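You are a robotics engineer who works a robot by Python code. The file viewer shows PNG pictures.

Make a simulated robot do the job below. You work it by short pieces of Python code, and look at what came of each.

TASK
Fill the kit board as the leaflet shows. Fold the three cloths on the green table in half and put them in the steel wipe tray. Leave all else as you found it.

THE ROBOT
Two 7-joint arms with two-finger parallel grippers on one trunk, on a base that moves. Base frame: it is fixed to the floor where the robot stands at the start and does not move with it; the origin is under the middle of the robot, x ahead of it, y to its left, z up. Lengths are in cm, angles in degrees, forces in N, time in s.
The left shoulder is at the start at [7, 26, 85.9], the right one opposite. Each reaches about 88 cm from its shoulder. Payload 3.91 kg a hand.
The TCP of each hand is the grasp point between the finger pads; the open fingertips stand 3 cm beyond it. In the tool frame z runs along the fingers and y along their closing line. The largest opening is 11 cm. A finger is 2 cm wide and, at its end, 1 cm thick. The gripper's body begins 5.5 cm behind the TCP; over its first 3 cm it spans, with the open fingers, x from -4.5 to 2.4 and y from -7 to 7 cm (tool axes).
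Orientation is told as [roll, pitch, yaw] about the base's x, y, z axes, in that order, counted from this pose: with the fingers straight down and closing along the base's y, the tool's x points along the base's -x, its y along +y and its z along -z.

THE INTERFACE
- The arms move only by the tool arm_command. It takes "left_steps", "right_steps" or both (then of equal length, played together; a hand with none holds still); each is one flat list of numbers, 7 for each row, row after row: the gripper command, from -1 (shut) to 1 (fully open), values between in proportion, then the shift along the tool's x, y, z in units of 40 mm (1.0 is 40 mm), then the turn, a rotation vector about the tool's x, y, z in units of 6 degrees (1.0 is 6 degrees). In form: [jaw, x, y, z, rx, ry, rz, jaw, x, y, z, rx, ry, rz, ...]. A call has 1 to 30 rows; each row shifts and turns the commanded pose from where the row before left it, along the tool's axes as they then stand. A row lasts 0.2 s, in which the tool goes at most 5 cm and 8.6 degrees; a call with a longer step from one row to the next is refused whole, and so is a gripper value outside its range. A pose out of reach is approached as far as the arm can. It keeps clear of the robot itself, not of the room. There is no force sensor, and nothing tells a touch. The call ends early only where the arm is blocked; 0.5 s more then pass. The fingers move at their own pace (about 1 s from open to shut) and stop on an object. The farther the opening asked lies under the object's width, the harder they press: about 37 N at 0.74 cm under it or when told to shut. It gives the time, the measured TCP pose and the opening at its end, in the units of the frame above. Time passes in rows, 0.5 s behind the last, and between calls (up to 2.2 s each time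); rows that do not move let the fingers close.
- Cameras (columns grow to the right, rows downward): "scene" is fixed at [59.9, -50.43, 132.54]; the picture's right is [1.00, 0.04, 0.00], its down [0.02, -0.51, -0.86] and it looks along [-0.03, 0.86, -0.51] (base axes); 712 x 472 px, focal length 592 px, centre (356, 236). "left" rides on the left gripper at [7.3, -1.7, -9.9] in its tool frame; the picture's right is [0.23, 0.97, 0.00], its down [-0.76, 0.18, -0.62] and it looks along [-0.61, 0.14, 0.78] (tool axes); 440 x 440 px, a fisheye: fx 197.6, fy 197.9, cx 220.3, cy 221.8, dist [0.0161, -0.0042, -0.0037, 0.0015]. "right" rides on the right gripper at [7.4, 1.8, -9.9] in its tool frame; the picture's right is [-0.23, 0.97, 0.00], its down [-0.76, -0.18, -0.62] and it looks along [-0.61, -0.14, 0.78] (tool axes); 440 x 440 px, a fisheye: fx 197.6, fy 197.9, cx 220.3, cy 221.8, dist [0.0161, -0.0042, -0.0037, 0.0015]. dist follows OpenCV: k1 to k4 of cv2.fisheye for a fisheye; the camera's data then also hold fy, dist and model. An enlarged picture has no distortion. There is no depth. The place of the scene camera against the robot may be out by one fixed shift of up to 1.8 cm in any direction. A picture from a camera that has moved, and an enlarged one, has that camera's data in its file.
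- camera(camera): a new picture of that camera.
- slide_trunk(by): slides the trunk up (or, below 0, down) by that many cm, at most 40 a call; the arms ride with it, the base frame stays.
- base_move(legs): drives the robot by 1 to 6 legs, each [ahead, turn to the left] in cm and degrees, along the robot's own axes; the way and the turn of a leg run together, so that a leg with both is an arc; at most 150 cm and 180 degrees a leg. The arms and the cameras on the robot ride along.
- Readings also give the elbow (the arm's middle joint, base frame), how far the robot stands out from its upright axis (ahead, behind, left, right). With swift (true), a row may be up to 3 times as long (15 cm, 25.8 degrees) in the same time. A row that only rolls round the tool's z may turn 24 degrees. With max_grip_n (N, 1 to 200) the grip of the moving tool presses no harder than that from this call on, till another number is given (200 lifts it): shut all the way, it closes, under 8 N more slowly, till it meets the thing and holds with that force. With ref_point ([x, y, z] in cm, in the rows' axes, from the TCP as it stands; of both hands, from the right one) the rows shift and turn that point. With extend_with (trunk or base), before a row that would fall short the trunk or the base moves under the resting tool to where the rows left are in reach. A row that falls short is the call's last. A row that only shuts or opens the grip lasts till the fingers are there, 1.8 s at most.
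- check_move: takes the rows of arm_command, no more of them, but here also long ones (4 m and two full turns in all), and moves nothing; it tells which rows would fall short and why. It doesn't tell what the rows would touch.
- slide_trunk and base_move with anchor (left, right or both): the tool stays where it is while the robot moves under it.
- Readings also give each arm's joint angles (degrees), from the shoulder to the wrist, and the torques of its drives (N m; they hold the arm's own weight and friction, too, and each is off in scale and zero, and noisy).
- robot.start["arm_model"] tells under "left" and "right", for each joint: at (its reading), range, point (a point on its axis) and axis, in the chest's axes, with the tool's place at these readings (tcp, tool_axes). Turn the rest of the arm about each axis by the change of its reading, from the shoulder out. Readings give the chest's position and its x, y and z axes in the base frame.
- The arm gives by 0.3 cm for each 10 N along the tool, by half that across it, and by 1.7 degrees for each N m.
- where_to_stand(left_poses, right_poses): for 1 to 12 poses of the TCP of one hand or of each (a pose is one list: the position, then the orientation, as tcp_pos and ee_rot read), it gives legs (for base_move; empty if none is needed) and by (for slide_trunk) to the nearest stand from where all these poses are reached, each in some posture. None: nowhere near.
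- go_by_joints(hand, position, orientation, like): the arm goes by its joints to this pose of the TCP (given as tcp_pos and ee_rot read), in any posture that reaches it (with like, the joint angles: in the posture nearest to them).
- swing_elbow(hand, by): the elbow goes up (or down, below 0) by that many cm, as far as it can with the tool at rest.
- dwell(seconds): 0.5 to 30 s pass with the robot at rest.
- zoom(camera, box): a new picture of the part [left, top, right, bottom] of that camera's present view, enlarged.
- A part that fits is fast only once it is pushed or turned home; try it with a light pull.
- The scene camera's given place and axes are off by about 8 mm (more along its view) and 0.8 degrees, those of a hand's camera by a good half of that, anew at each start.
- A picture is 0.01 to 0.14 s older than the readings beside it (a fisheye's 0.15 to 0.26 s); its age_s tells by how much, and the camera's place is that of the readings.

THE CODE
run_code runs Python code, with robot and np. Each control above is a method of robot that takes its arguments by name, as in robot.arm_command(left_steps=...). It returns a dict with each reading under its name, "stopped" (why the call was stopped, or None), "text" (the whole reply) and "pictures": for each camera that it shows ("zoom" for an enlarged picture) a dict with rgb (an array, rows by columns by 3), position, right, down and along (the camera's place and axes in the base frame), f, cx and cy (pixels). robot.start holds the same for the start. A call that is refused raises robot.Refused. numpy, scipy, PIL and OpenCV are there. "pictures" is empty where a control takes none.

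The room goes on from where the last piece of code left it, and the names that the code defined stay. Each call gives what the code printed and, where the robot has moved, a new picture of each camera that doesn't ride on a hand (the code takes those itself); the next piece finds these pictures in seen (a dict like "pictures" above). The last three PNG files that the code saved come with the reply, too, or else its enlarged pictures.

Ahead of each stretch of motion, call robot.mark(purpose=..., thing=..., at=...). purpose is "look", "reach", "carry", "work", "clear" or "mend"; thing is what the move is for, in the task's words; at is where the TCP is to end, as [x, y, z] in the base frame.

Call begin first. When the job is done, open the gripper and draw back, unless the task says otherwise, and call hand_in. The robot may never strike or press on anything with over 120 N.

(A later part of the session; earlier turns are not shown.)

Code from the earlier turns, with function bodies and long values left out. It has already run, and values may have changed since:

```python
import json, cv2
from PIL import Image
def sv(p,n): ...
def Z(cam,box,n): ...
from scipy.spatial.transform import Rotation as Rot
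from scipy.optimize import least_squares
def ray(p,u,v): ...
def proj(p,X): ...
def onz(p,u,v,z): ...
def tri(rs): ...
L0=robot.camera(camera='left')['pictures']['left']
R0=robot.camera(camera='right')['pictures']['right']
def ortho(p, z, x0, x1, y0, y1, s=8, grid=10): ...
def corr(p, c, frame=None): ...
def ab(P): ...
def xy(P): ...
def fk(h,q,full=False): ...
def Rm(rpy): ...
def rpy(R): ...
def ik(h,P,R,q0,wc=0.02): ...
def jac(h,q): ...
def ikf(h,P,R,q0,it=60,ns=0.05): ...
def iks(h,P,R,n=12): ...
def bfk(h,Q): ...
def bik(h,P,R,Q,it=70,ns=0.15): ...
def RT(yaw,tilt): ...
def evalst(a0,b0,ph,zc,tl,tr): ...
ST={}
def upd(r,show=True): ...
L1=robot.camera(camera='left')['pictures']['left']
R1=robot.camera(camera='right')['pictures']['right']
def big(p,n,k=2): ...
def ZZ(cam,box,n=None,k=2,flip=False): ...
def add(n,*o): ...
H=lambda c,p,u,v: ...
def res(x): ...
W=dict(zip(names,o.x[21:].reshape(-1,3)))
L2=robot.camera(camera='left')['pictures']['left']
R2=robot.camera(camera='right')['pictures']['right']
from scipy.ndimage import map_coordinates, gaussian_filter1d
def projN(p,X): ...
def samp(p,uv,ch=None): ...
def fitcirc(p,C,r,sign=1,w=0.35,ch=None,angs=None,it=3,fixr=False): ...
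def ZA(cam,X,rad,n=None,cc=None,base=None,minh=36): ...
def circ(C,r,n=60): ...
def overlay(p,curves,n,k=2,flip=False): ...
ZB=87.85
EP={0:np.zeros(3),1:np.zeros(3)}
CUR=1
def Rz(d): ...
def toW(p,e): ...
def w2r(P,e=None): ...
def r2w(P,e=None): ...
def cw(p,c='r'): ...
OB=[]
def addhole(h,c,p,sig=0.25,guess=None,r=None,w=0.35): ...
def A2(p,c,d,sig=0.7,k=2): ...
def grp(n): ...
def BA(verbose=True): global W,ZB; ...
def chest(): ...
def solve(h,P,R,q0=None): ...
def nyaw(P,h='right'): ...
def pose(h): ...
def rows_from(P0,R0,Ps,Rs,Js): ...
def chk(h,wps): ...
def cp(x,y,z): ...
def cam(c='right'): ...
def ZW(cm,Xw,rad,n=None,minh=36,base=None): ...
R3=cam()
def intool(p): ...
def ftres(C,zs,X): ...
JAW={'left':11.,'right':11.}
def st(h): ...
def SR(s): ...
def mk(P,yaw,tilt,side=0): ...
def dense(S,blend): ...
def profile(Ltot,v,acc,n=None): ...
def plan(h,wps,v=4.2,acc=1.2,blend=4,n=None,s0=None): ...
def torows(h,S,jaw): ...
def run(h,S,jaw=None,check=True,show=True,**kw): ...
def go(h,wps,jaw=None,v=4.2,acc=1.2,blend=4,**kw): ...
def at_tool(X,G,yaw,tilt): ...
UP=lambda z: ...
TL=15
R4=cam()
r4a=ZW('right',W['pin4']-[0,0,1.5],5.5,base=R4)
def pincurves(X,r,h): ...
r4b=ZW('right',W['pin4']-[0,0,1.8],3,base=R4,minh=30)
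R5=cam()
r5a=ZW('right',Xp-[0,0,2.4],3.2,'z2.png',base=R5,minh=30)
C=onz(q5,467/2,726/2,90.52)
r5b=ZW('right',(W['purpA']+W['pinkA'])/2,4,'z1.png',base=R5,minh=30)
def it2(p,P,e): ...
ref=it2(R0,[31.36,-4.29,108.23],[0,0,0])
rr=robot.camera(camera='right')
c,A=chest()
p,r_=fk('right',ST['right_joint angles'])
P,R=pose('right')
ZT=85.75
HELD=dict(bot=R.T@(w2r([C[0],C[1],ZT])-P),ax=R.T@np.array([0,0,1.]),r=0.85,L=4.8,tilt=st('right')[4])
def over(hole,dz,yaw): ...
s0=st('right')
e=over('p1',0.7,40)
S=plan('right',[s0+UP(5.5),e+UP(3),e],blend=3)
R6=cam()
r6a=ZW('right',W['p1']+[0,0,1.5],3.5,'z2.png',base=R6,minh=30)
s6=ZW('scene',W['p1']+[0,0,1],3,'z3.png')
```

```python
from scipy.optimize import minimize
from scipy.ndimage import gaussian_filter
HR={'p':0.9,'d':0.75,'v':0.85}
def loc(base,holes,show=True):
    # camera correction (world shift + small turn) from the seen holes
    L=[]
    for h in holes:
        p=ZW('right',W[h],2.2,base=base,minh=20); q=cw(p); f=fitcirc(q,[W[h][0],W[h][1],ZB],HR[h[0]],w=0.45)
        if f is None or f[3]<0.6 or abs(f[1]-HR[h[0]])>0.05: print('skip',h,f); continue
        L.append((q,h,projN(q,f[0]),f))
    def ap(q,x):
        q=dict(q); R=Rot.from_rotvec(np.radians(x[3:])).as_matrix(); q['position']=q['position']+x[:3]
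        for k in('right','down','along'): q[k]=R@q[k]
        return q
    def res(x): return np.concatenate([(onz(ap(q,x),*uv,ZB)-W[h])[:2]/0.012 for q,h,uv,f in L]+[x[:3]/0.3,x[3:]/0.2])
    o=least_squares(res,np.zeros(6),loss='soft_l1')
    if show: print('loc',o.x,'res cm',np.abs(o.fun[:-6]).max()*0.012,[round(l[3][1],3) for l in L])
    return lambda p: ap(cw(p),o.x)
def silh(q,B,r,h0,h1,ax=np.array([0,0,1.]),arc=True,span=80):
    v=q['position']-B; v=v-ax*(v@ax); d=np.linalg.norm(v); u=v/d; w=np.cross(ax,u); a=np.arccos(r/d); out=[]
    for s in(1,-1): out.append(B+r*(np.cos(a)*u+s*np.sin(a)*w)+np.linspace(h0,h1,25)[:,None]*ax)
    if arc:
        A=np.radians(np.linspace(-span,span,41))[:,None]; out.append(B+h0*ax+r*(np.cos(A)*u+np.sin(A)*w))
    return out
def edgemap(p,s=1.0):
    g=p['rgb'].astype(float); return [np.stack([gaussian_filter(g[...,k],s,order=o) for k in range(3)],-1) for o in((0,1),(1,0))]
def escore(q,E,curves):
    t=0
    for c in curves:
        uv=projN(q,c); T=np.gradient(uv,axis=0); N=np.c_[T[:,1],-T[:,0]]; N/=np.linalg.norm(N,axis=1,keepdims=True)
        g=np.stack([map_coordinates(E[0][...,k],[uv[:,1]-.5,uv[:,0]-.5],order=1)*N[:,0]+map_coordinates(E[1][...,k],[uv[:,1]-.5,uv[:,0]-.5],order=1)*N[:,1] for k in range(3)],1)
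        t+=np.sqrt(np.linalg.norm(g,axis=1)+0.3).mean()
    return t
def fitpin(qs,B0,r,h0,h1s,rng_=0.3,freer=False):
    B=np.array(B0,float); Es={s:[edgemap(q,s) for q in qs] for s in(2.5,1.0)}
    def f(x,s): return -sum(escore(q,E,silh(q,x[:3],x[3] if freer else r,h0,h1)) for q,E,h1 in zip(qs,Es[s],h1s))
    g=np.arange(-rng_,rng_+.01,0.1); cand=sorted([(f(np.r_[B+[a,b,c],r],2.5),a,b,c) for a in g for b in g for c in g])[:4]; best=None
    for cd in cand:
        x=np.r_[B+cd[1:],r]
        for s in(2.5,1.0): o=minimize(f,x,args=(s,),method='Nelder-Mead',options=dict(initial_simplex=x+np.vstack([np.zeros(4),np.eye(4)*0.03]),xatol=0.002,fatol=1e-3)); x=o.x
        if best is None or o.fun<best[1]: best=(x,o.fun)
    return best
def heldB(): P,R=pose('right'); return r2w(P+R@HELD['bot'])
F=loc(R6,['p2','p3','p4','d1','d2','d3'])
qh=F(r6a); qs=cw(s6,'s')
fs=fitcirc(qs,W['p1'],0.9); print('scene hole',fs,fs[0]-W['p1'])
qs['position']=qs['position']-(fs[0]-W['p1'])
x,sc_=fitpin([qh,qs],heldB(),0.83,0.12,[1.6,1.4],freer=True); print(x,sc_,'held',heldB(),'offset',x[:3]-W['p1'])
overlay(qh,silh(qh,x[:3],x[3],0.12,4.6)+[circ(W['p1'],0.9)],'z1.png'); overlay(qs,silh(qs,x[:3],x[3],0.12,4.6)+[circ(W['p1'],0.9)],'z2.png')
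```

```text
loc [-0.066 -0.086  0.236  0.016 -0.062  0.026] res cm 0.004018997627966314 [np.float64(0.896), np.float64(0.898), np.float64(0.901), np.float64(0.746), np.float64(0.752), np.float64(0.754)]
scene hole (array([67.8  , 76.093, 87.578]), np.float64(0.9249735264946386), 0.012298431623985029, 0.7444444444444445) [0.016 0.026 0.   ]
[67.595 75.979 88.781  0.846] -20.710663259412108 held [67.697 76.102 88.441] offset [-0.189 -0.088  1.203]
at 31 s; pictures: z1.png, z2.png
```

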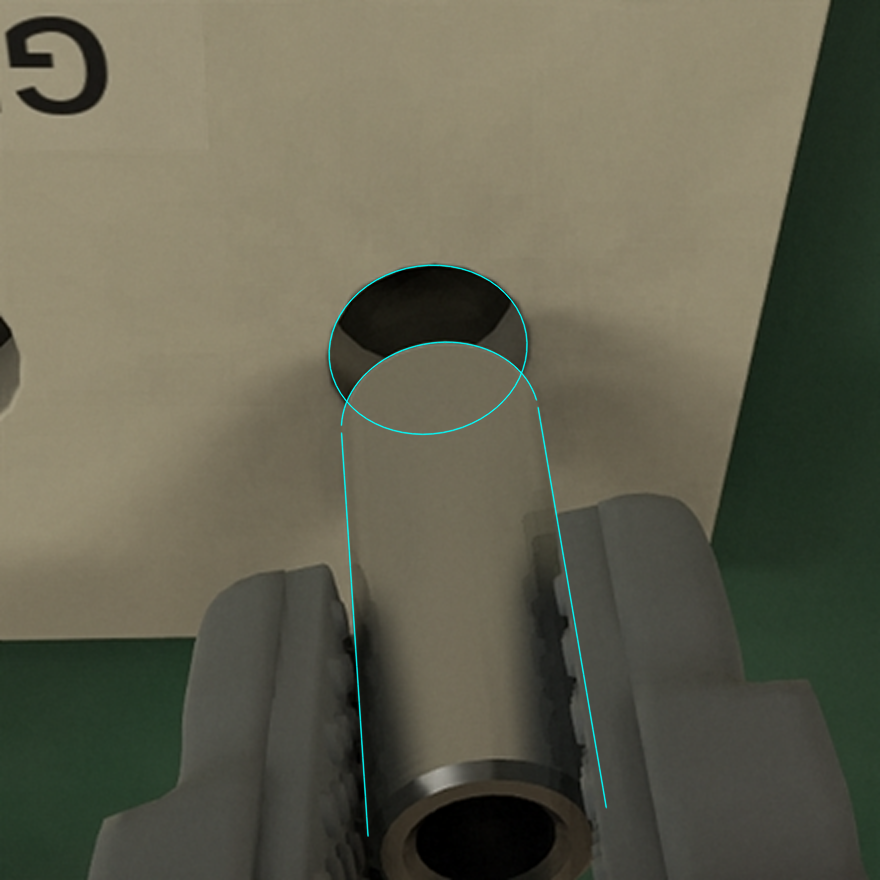

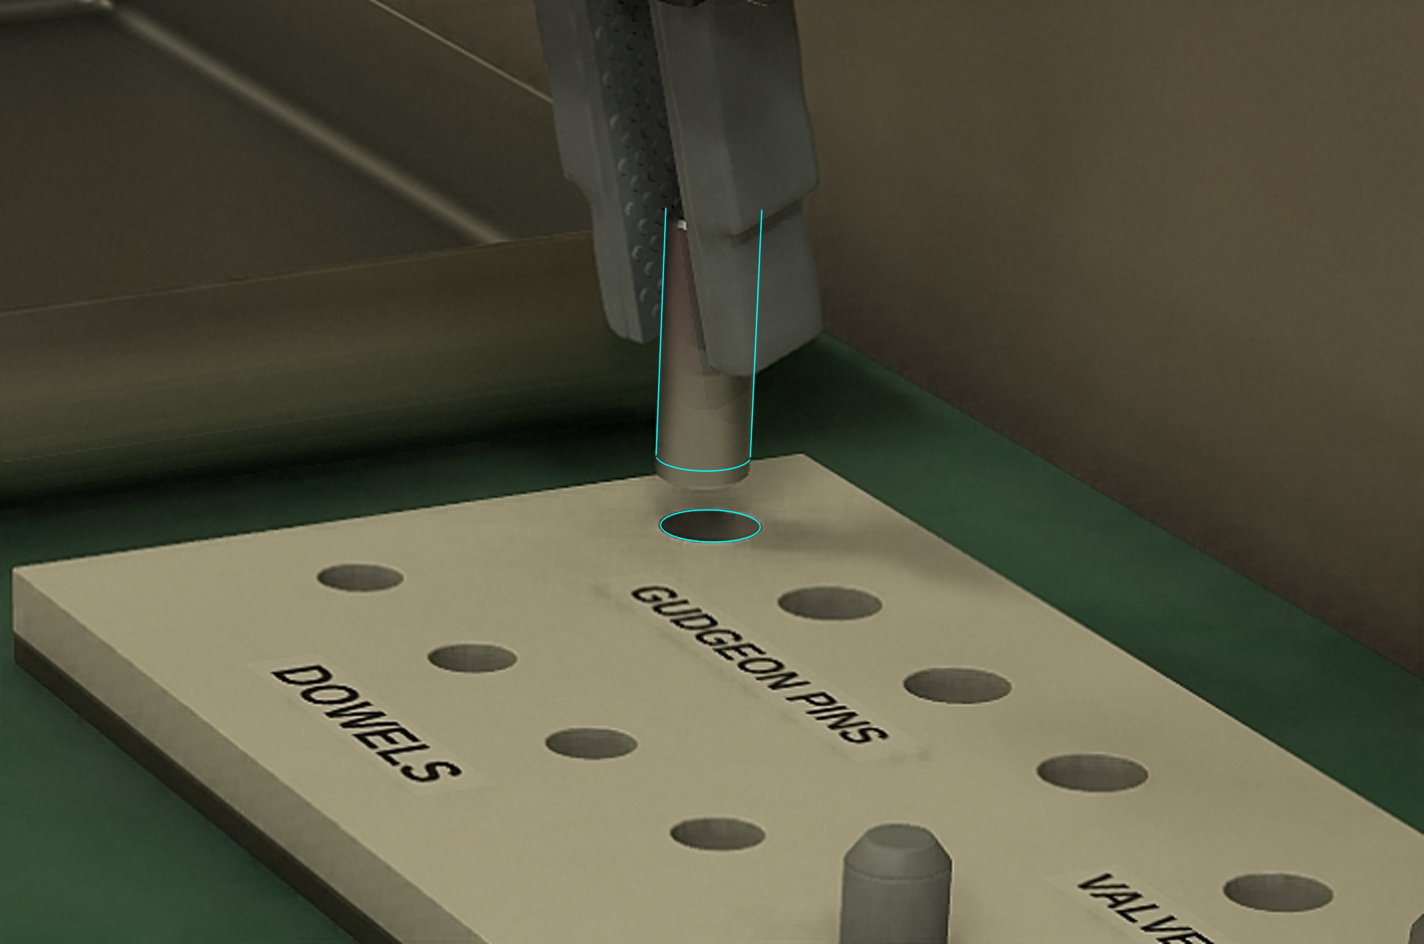

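```python
s6b=ZW('scene',W['p1']+[0,0,1],3); q=cw(s6b,'s'); q['position']=q['position']-(fs[0]-W['p1'])
uv=projN(q,W['p1']+[0,0,1.2]).astype(int); print(uv,q['f'])
im=s6b['rgb'][uv[1]-70:uv[1]+60,uv[0]-65:uv[0]+65].astype(float); im=np.clip((im-im.min())/(im.max()-im.min())*255,0,255).astype('u1')
Image.fromarray(cv2.resize(im,None,fx=7,fy=7,interpolation=cv2.INTER_CUBIC)).save('z1.png')
r6b=ZW('right',W['p1']+[0,0,3.2],3.0,base=R6,minh=30); qh=F(r6b)
im=r6b['rgb'].astype(float); r6c=dict(qh); r6c['rgb']=np.clip(im*1.6,0,255).astype('u1')
B=x[:3]
overlay(r6c,[circ(B+[0,0,0.13],0.85),circ(B+[0,0,4.67],0.85),circ(B+[0,0,4.8],0.72)],'z2.png')
print(projN(q,W['p1']+[0,0,0])-(uv-[65,70]),projN(q,W['p1']+[0,0,1])-(uv-[65,70]))
```

```text
[356 230] 3580.9
[ 64.2  102.94] [65.374 76.036]
at 31 s; pictures: z1.png, z2.png
```

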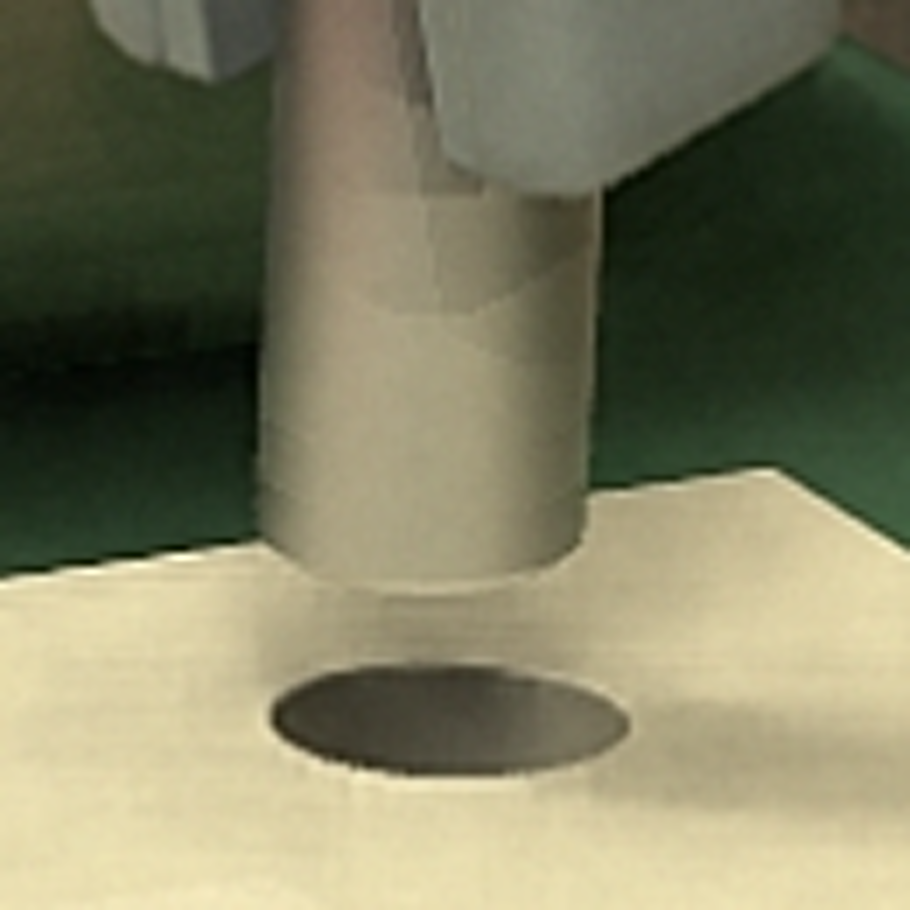

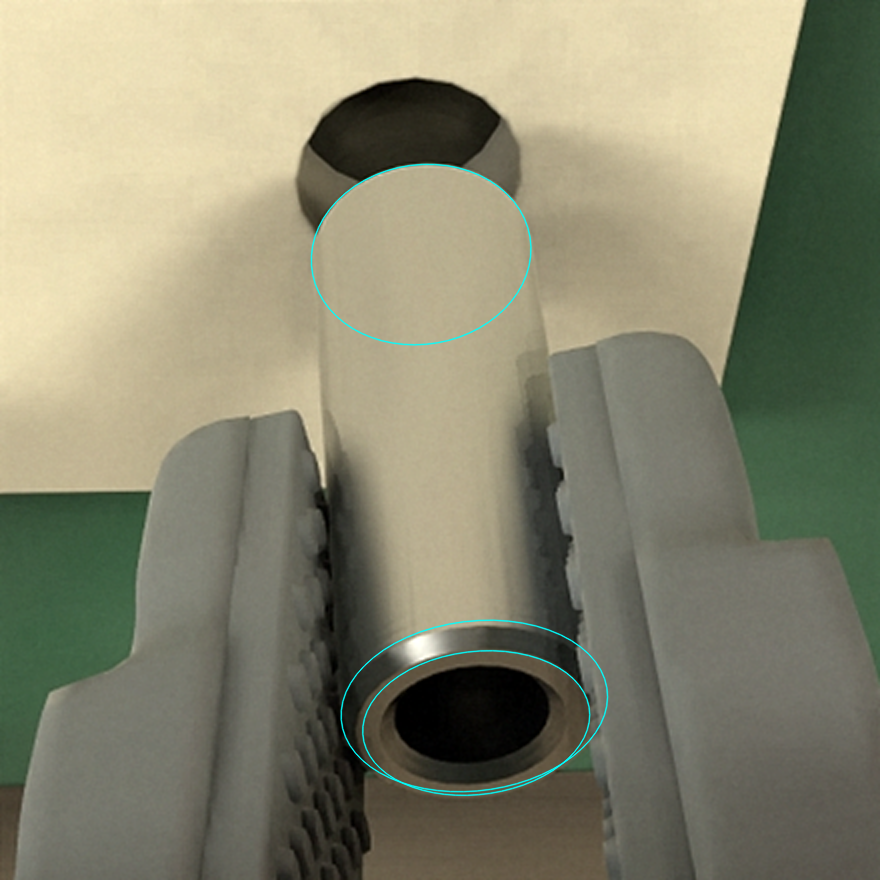

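```python
OB[:]=[o for o in OB if o[2] is not r4a]
r=upd(robot.dwell(seconds=0.5),False); print(st('right'),st('right')-e)
def measure(hole,holes,r=0.83,c=0.12,h1=(1.6,1.4),freer=False,L=4.6,rng_=0.2):
    b=cam(); F=loc(b,holes)
    ph=ZW('right',W[hole]+[0,0,1.5],3.3,base=b,minh=30); ps=ZW('scene',W[hole]+[0,0,1],3)
    qh=F(ph); qs=cw(ps,'s'); fs=fitcirc(qs,W[hole],HR[hole[0]],w=0.2); d=fs[0]-W[hole]; print('scene hole',d,fs[1:])
    if fs[3]>0.5 and np.linalg.norm(d)<0.15: qs['position']=qs['position']-d
    x,sc_=fitpin([qh,qs],heldB(),r,c,h1,rng_=rng_,freer=freer); print('fit',x,sc_,'vs held',x[:3]-heldB(),'offset',x[:3]-W[hole])
    rr=x[3] if freer else r
    a=overlay(qh,silh(qh,x[:3],rr,c,L)+[circ(W[hole],HR[hole[0]])],None)
    uv=projN(qs,W[hole]+[0,0,1.2]).astype(int); bb=overlay(qs,silh(qs,x[:3],rr,c,1.0)+[circ(W[hole],HR[hole[0]])],None,k=5)[(uv[1]-88)*5:(uv[1]+88)*5,(uv[0]-60)*5:(uv[0]+60)*5]
    Image.fromarray(np.hstack([a,bb])).save('z1.png')
    return x[:3]-W[hole]
off=measure('p1',['p2','p3','p4','d1','d2','d3'],freer=True)
```

```text
[66.03 75.99 94.14 40.2  14.9   0.3 ] [-0.094  0.014  0.142  0.2    0.1    0.3  ]
loc [-0.122 -0.088 -0.043  0.067 -0.085  0.022] res cm 0.004753237631391016 [np.float64(0.912), np.float64(0.917), np.float64(0.918), np.float64(0.76), np.float64(0.768), np.float64(0.77)]
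scene hole [0.016 0.03  0.   ] (np.float64(0.9242062974358188), 0.013034652410477132, 0.7333333333333333)
fit [67.554 75.995 88.444  0.847] -22.188854597323868 vs held [-0.123 -0.117  0.023] offset [-0.23  -0.072  0.866]
at 32 s; pictures: scene, z1.png
```

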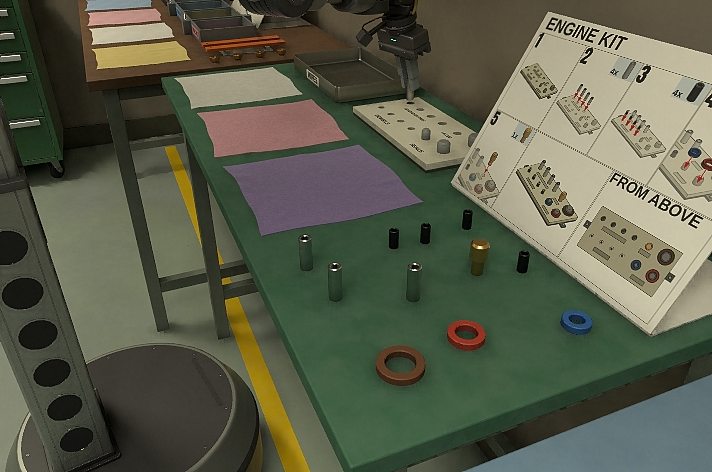

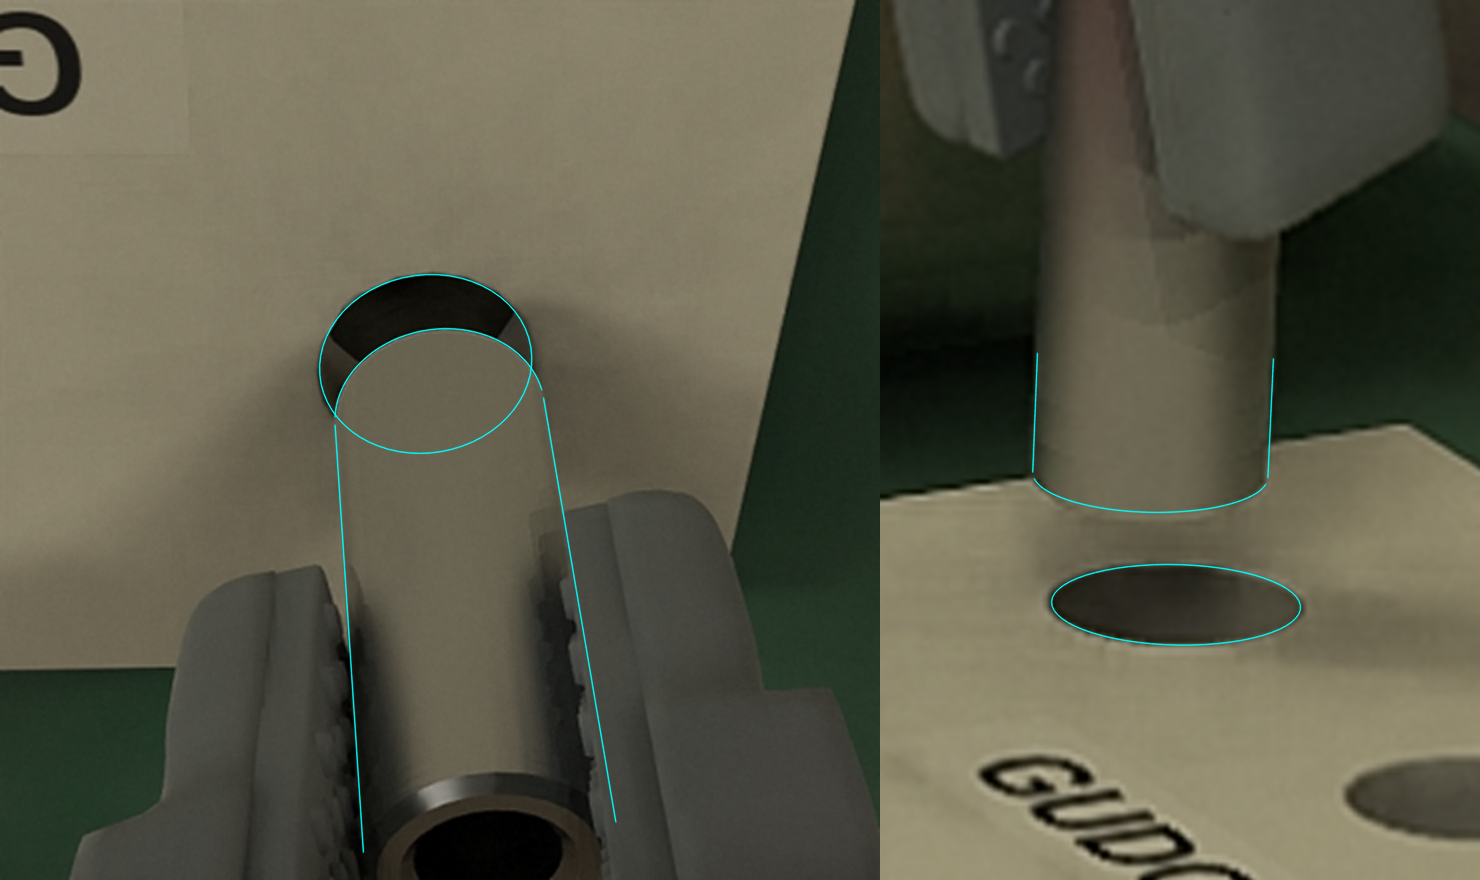

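```python
def rel(h,ds,jaw=None,**kw):
    s=st(h); S=np.array([s+np.r_[Rz(EP[CUR][2])@np.array(d[:3],float),np.array(d[3:],float) if len(d)>3 else np.zeros(3)] for d in ds]); return run(h,S,jaw,**kw)
c_=-off*[1,1,0]
r=rel('right',[c_*0.7+[0,0,-0.3],c_+[0,0,-0.62],c_+[0,0,-0.62]])
off=measure('p1',['p2','p3','p4','d1','d2','d3'],r=0.85)
```

```text
t 32.4 n 3 stop None err [ 0.03  -0.053 -0.07   0.     0.    -0.1  ] w 1.58 q [45.7, -10.7, -14.0, 40.0, 0.8, -72.0, 12.0] chz 140.48 tq [23.38, -4.3, 2.82, 7.36, -0.06, 0.08, -0.08]
loc [-0.114 -0.139  0.056  0.044 -0.107  0.037] res cm 0.005136376954467892 [np.float64(0.908), np.float64(0.908), np.float64(0.91), np.float64(0.755), np.float64(0.763), np.float64(0.764)]
scene hole [0.02  0.046 0.   ] (np.float64(0.927306828687881), 0.021033114194949798, 0.6)
fit [67.818 75.972 87.449  0.87 ] -26.563878379337247 vs held [-0.126 -0.152 -0.282] offset [ 0.034 -0.095 -0.129]
at 32 s; pictures: scene, z1.png
```

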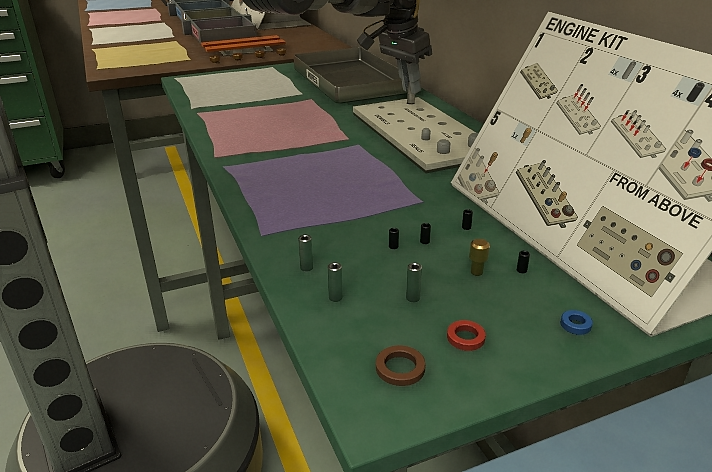

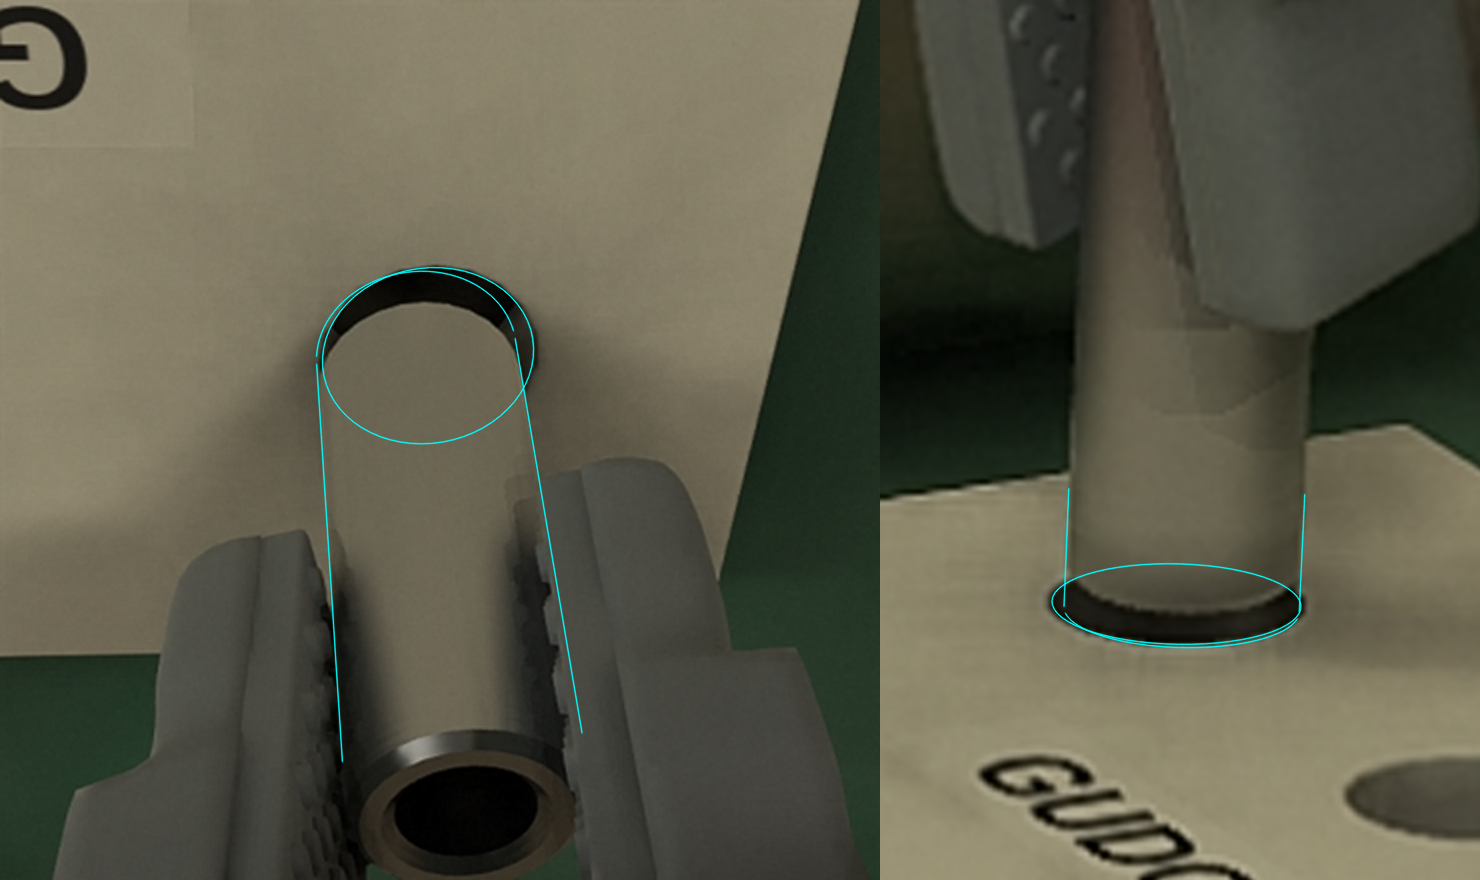

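```python
s_before=st('right'); c_=np.array([-0.02,0.02,0])
r=rel('right',[c_+[0,0,-z] for z in (0.3,0.7,1.1,1.45,1.7,1.7)])
print('went down',s_before[2]-st('right')[2])
b=cam(); ph=ZW('right',W['p1']+[0,0,1.5],3.3,'z1.png',base=b,minh=30); ps=ZW('scene',W['p1']+[0,0,1],3,'z2.png')
```

```text
t 33.8 n 6 stop None err [0.05 0.08 0.31 0.   0.2  0.  ] w 1.58 q [47.2, -11.1, -13.9, 34.2, 0.8, -67.6, 12.1] chz 140.48 tq [22.16, -4.2, 3.1, 6.37, -0.12, -0.12, -0.09]
went down 1.3900000000000006
at 34 s; pictures: scene, z1.png, z2.png
```

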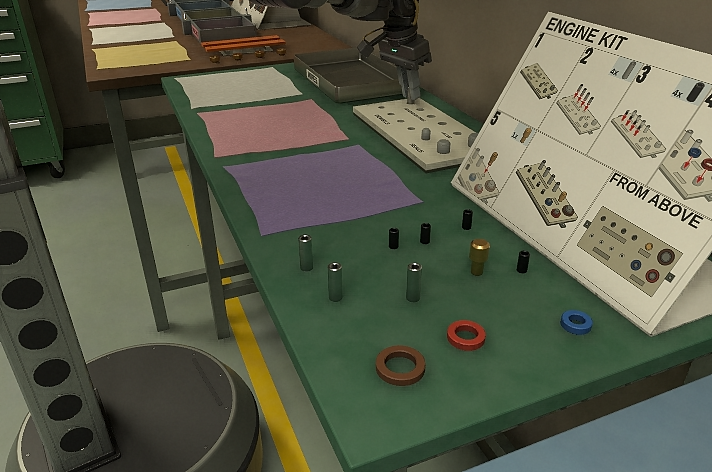

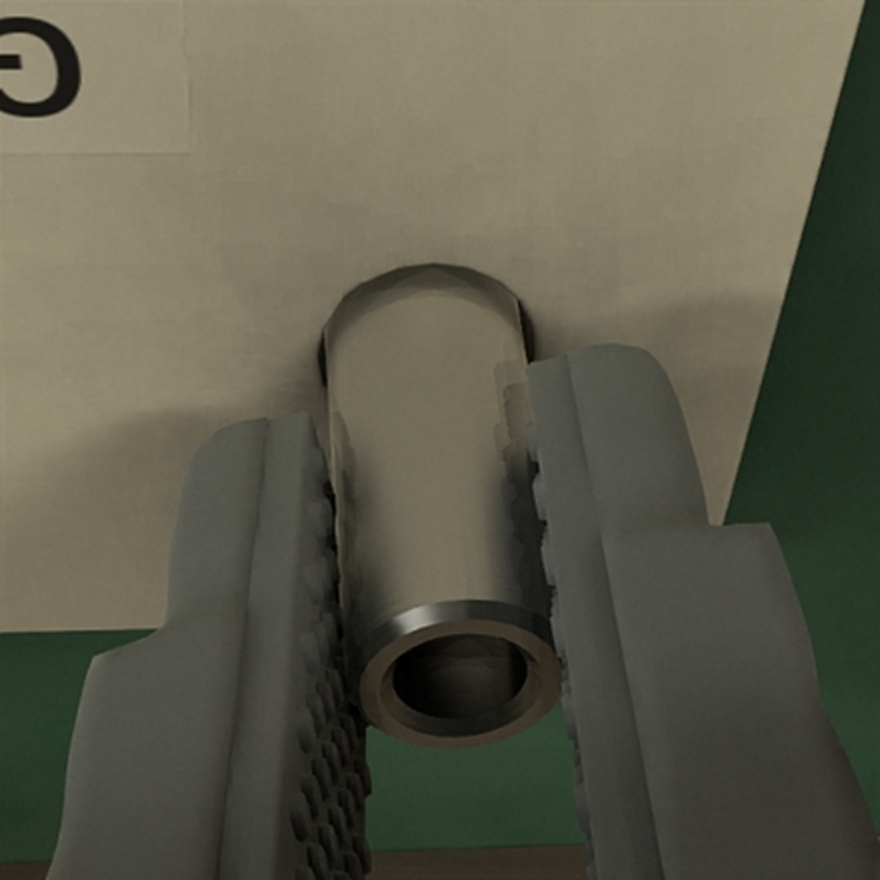

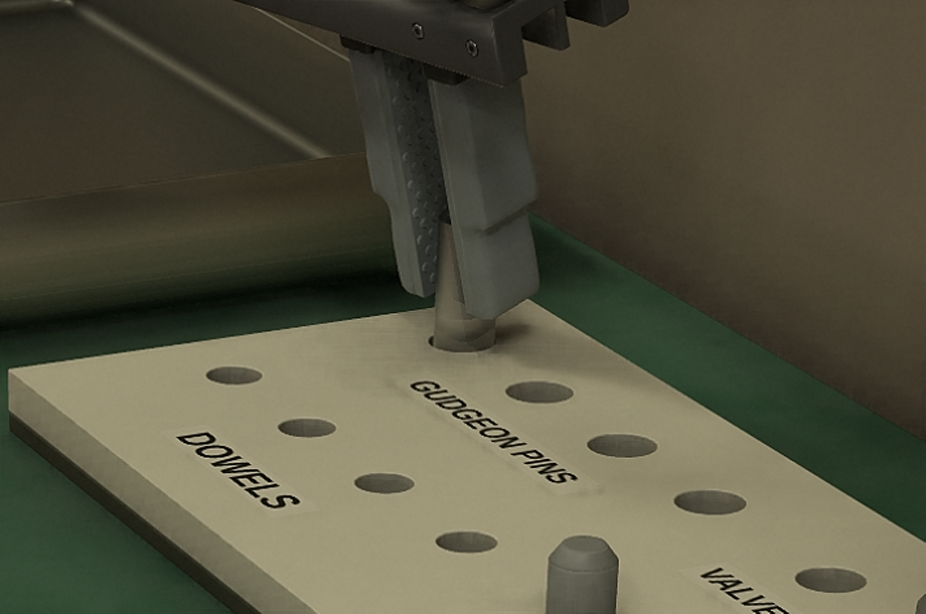

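```python
s_in=st('right')
robot.mark(purpose='work',thing='gudgeon pin',at=s_in[:3].tolist())
r=rel('right',[[0,0,-0.3],[0,0,-0.5],[0,0,-0.5]]); print('rel to seated',st('right')-s_in)
ps1=ZW('scene',W['p1']+[0,0,1],3,'z1.png')
r=rel('right',[[0,0,0.4],[0,0,0.8],[0,0,1.1],[0,0,1.1]]); print('rel to seated',st('right')-s_in)
ps2=ZW('scene',W['p1']+[0,0,1],3,'z2.png'); ph=ZW('right',W['p1']+[0,0,1.5],3.3,'z3.png',minh=30)
```

```text
t 34.4 n 3 stop None err [-0.01  0.    0.5   0.    0.1  -0.1 ] w 1.58 q [47.5, -11.1, -13.9, 33.5, 0.8, -67.2, 12.1] chz 140.49 tq [17.07, -2.97, 2.6, 3.61, -0.17, -0.12, -0.06]
rel to seated [-0.01  0.    0.    0.    0.1  -0.1 ]
t 35.5 n 4 stop None err [-0.08 -0.03 -0.79  0.   -0.3   0.1 ] w 1.58 q [46.4, -10.9, -14.0, 36.4, 0.9, -69.2, 12.0] chz 140.47 tq [23.85, -3.39, 2.73, 7.59, -0.03, 0.12, -0.05]
rel to seated [-0.09 -0.03  0.31  0.   -0.2   0.  ]
at 35 s; pictures: scene, z1.png, z2.png, z3.png
```

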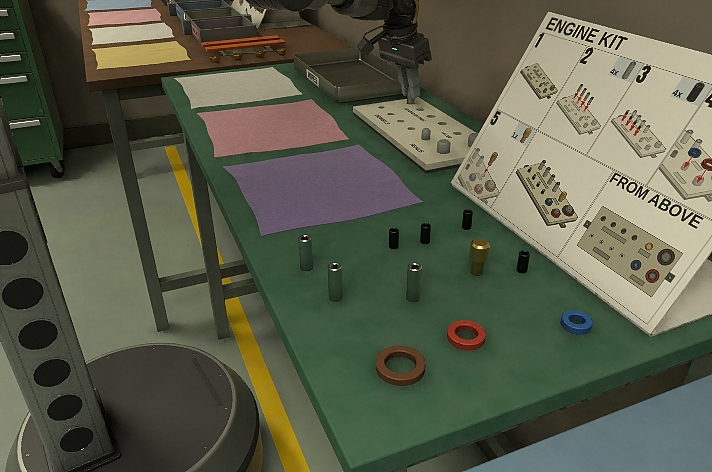

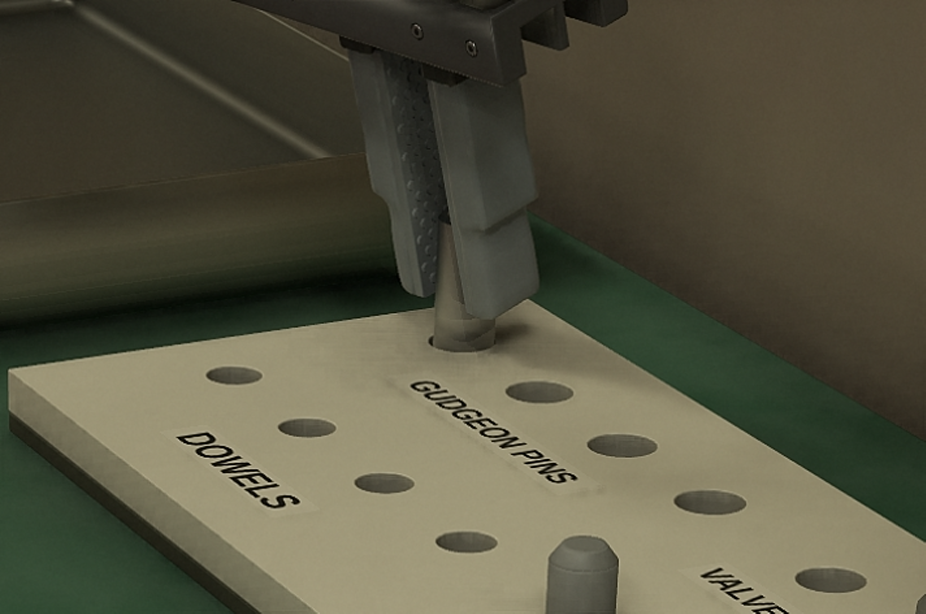

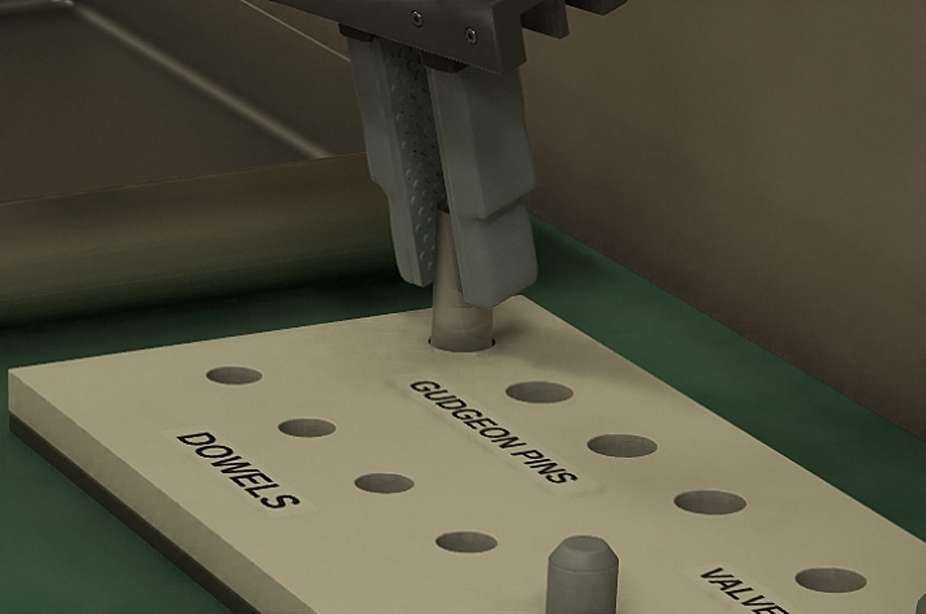

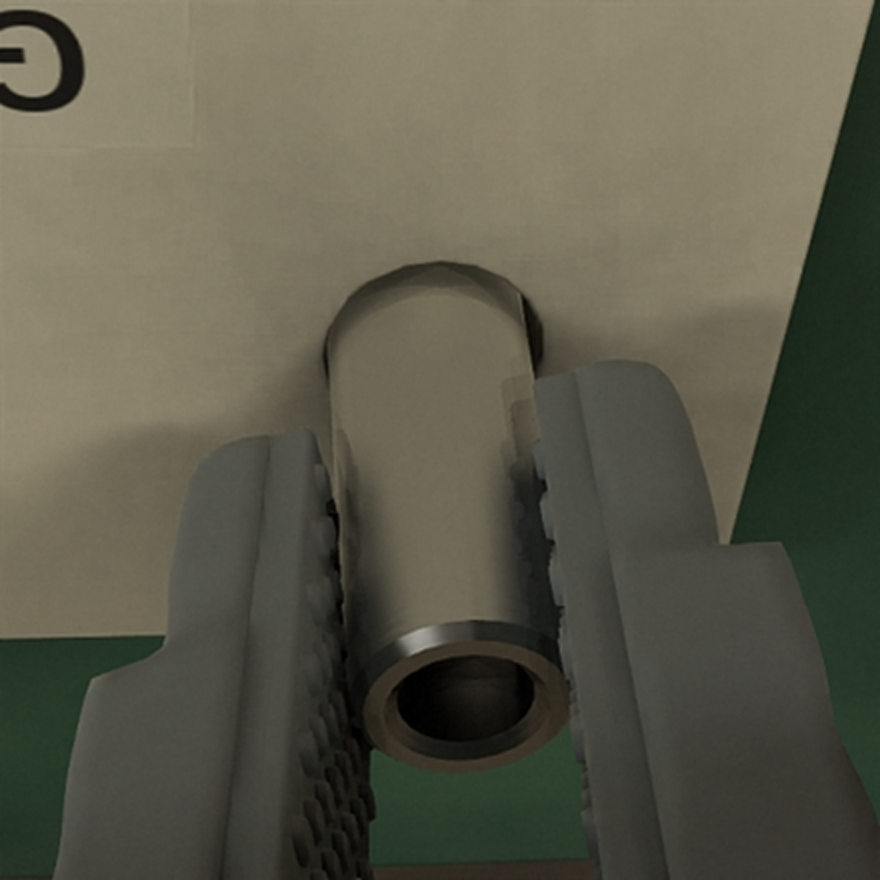

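```python
b=cam(); F=loc(b,['p2','p3','p4','d1','d2','d3'])
ims=[]
for h in('p2','d1'):
    p=ZW('right',W[h],1.6,base=b,minh=20); q=F(p); q['rgb']=np.clip(q['rgb']*2.0,0,255).astype('u1')
    ims.append(overlay(q,[circ(W[h],HR[h[0]]),circ(W[h]-[0,0,1.2],HR[h[0]])],None))
Image.fromarray(np.hstack(ims)).save('z1.png')
```

```text
loc [ 0.013 -0.103 -0.142  0.074 -0.062  0.039] res cm 0.006188075354216949 [np.float64(0.922), np.float64(0.925), np.float64(0.928), np.float64(0.767), np.float64(0.775), np.float64(0.778)]
at 35 s; pictures: z1.png
```

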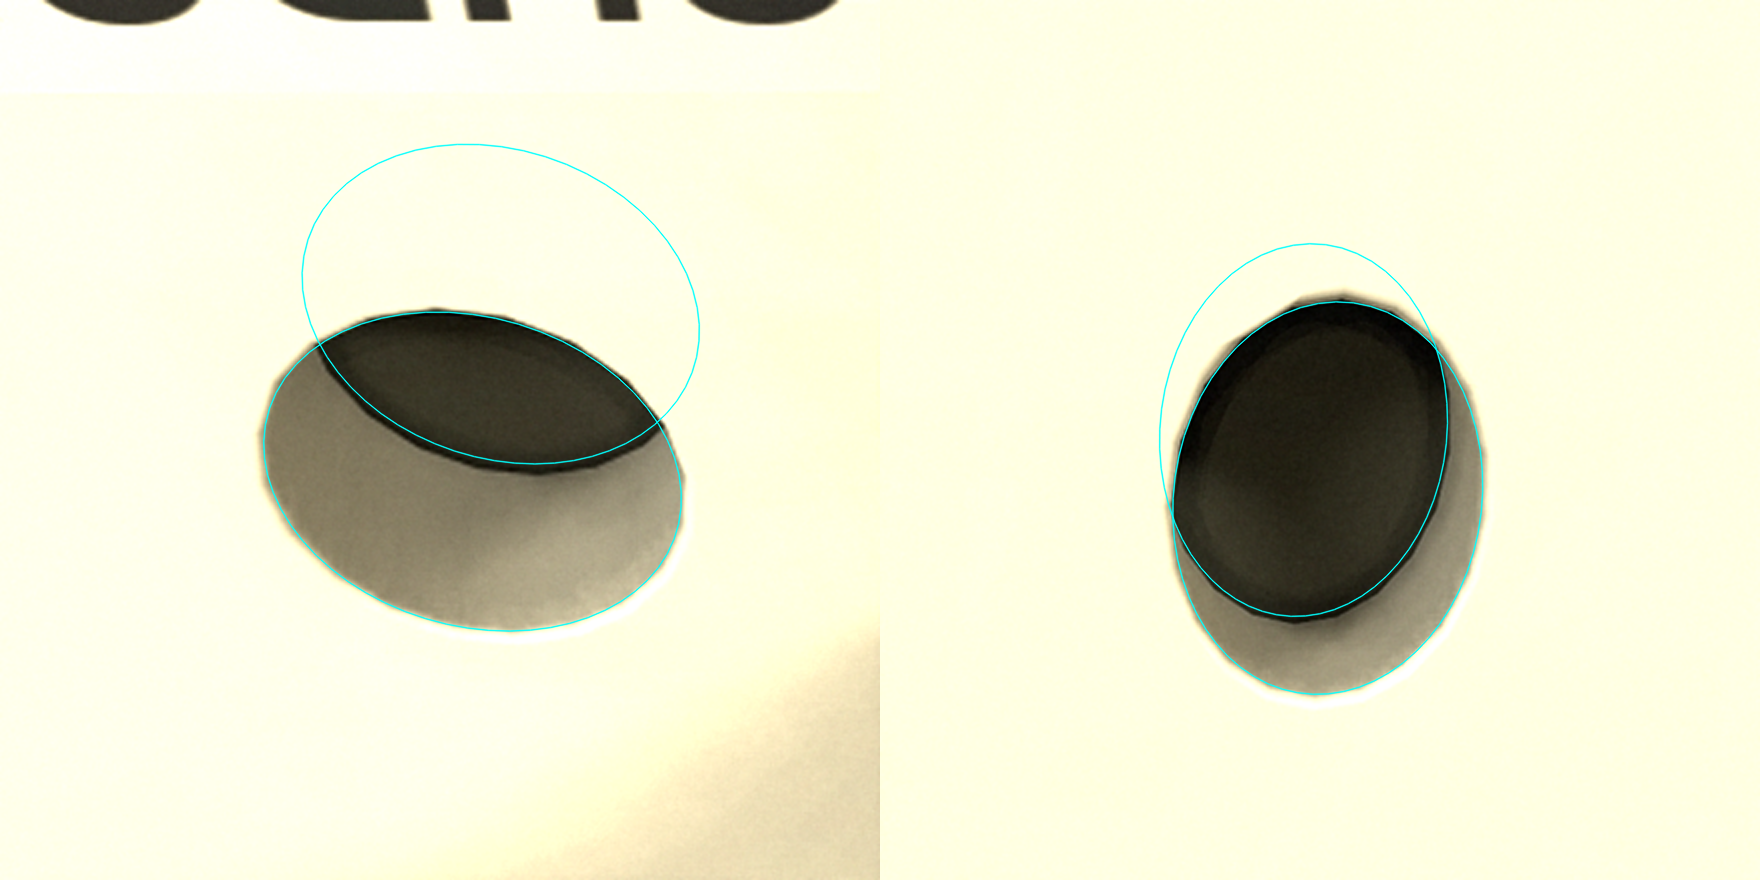

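```python
CMD={'right':st('right'),'left':st('left')}
def plan(h,wps,v=4.2,acc=1.2,blend=4,n=None,s0=None,rest=0):
    D,d=dense([CMD[h] if s0 is None else s0]+list(wps),blend); u=profile(d[-1],v,acc,n)*d[-1]
    S=np.stack([np.interp(u,d,D[:,k]) for k in range(6)],1)
    return np.vstack([S]+[S[-1]]*rest)
def torows(h,S,jaw):
    J=np.full(len(S),JAW[h] if jaw is None else jaw,float) if np.ndim(jaw)==0 else np.array(jaw,float)
    return rows_from(CMD[h][:3],SR(CMD[h]),S[:,:3],[SR(s) for s in S],J/5.5-1),J[-1]
def run(h,S,jaw=None,check=True,show=True,**kw):
    S=np.array(S); rows,j=torows(h,S,jaw)
    if check:
        c=robot.check_move(**{h+'_steps':rows})['text']
        if 'every row is in reach' not in c: raise RuntimeError(c)
    r=robot.arm_command(**{h+'_steps':rows},**kw); JAW[h]=j; upd(r,False); CMD[h]=S[-1].copy()
    if show: print('t',r['time_s'],'n',len(S),'stop',r['stopped'],'err',st(h)-S[-1],'w',r[h+'_width'],'q',r[h+'_joint angles'],'chz',r['chest position'][2],'tq',r[h+'_joint torques'][:4],'elb',r[h+'_elbow'])
    if r['stopped']: CMD[h]=st(h); raise RuntimeError(r['text'])
    return r
def rel(h,ds,jaw=None,**kw):
    s=CMD[h]; S=np.array([s+np.r_[Rz(EP[CUR][2])@np.array(d[:3],float),np.array(d[3:],float) if len(d)>3 else np.zeros(3)] for d in ds]); return run(h,S,jaw,**kw)
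def go(h,wps,jaw=None,v=4.2,acc=1.2,blend=4,rest=0,**kw): return run(h,plan(h,wps,v,acc,blend,rest=rest),jaw,**kw)
robot.mark(purpose='work',thing='gudgeon pin',at=s_in[:3].tolist())
r=rel('right',[[0.03,0,-0.35],[0.03,0,-0.7],[0.03,0,-0.7],[0.03,0,-0.35]]); print(st('right')-s_in)
def release(thing,w=3.4,up=4.2):
    robot.mark(purpose='clear',thing=thing,at=(CMD['right'][:3]+[0,0,up]).tolist())
    return rel('right',[[0,0,0],[0,0,0],[0,0,0.15*up],[0,0,0.5*up],[0,0,0.85*up],[0,0,up]],w)
release('gudgeon pin')
ps=ZW('scene',W['p1']+[0,0,1],3,'z1.png')
def pregrasp(n,thing,yaw,tilt,dep,G,hov,jaw):
    g=at_tool(w2r(W[n])-[0,0,dep],G,yaw,tilt); robot.mark(purpose='reach',thing=thing,at=g[:3].tolist())
    e=g+UP(hov); s=CMD['right']; zt=max(97,e[2]+0.5)
    a=s+(e-s)*0.15; a[2]=zt; b=s+(e-s)*0.9; b[2]=zt
    return go('right',[a,b,e],jaw,rest=1)
pregrasp('pin1','gudgeon pin',5,TL,1.0,[0,0,2],3.5,3.6)
b=cam(); p=ZW('right',W['pin1']-[0,0,1.8],3.3,base=b,minh=30)
overlay(cw(p),[circ(W['pin1']-[0,0,dz],r) for dz,r in((0,0.72),(0.13,0.85),(4.67,0.85))],'z2.png')
```

```text
t 36.6 n 4 stop None err [ 0.08  0.04  0.04  0.   -0.1   0.  ] w 1.58 q [47.0, -11.1, -13.8, 34.7, 0.8, -68.2, 12.0] chz 140.47 tq [24.04, -3.33, 3.37, 6.58] elb [43.9, 49.1, 117.5]
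[ 0.02  0.01  0.    0.   -0.3   0.  ]
t 38.7 n 6 stop None err [ 0.1   0.01  0.01  0.   -0.1   0.  ] w 3.38 q [45.3, -10.4, -14.1, 46.1, 0.9, -77.6, 11.7] chz 140.48 tq [23.02, -3.2, 3.23, 7.24] elb [43.6, 48.39, 116.5]
t 45.2 n 20 stop None err [-0.205  0.005  0.029 -0.2    0.1   -0.1  ] w 3.58 q [35.5, 90.7, -101.7, 128.5, -15.1, -44.7, 128.8] chz 140.52 tq [3.38, 13.92, 5.55, 3.03] elb [47.4, -4.6, 138.1]
at 45 s; pictures: scene, z1.png, z2.png
```

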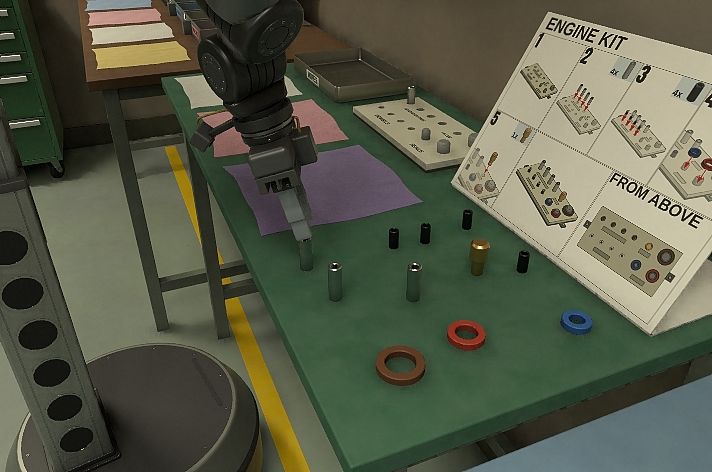

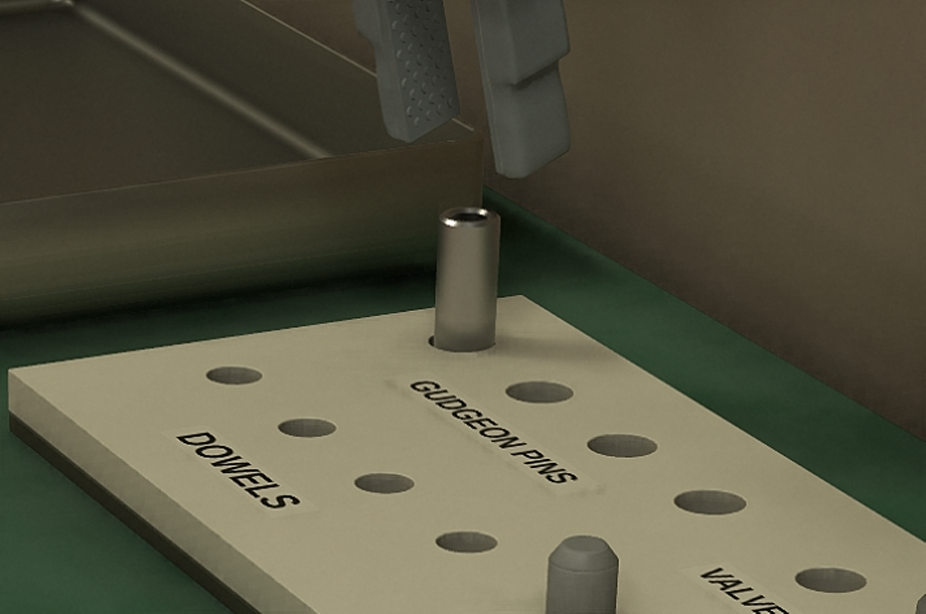

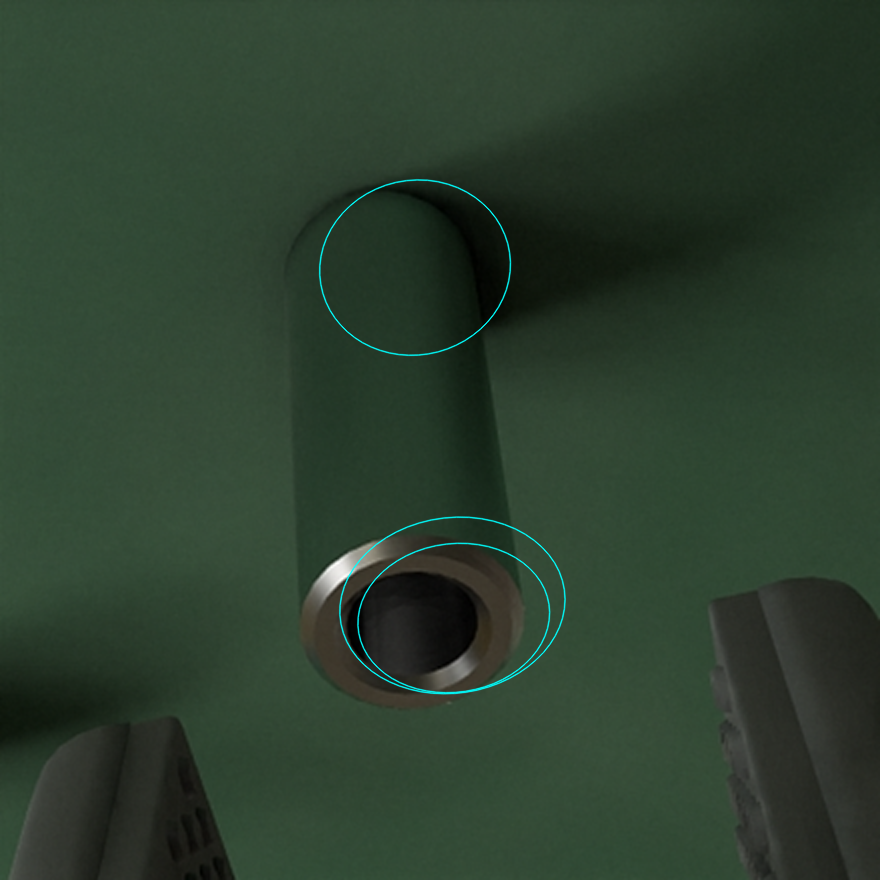

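```python
def cylcurves(q,B,r,L,c):
    B=np.array(B,float); cs=silh(q,B,r,c,L-c)
    v=q['position']-B; a0=np.arctan2(v[1],v[0]); A=a0+np.radians(np.linspace(-80,80,41)); U=np.stack([np.cos(A),np.sin(A),0*A],1)
    return cs+[B+[0,0,L-c]+r*U, B+[0,0,L]-(r-c)*U, B+[0,0,L]+(r-c)*U]
def findpart(n,curvef,zb,rad=3.3,dz=1.8,rng_=0.5,name='z2.png',gain=1.5,b=None):
    b=b or cam(); p=ZW('right',W[n]-[0,0,dz],rad,base=b,minh=30); q=cw(p); Es={s:edgemap(q,s) for s in(2.5,1.0)}
    f=lambda x,s:-escore(q,Es[s],curvef(q,np.r_[x,zb]))
    g=np.arange(-rng_,rng_+.01,0.05); cand=sorted([(f(W[n][:2]+[a,c],2.5),a,c) for a in g for c in g]); x=W[n][:2]+cand[0][1:]
    for s in(2.5,1.0): x=minimize(f,x,args=(s,),method='Nelder-Mead',options=dict(initial_simplex=x+np.vstack([np.zeros(2),np.eye(2)*0.03]),xatol=0.002,fatol=1e-3)).x
    B=np.r_[x,zb]; print('found',B,'vs map',x-W[n][:2],'score',f(x,1.0))
    q2=dict(q); q2['rgb']=np.clip(q['rgb']*gain,0,255).astype('u1'); overlay(q2,curvef(q,B),name); return B
pinc=lambda q,B:cylcurves(q,B,0.85,4.8,0.13)
B=findpart('pin1',pinc,ZT)
```

```text
found [51.697 13.6   85.75 ] vs map [ 0.063 -0.325] score -16.37427579698059
at 45 s; pictures: z2.png
```

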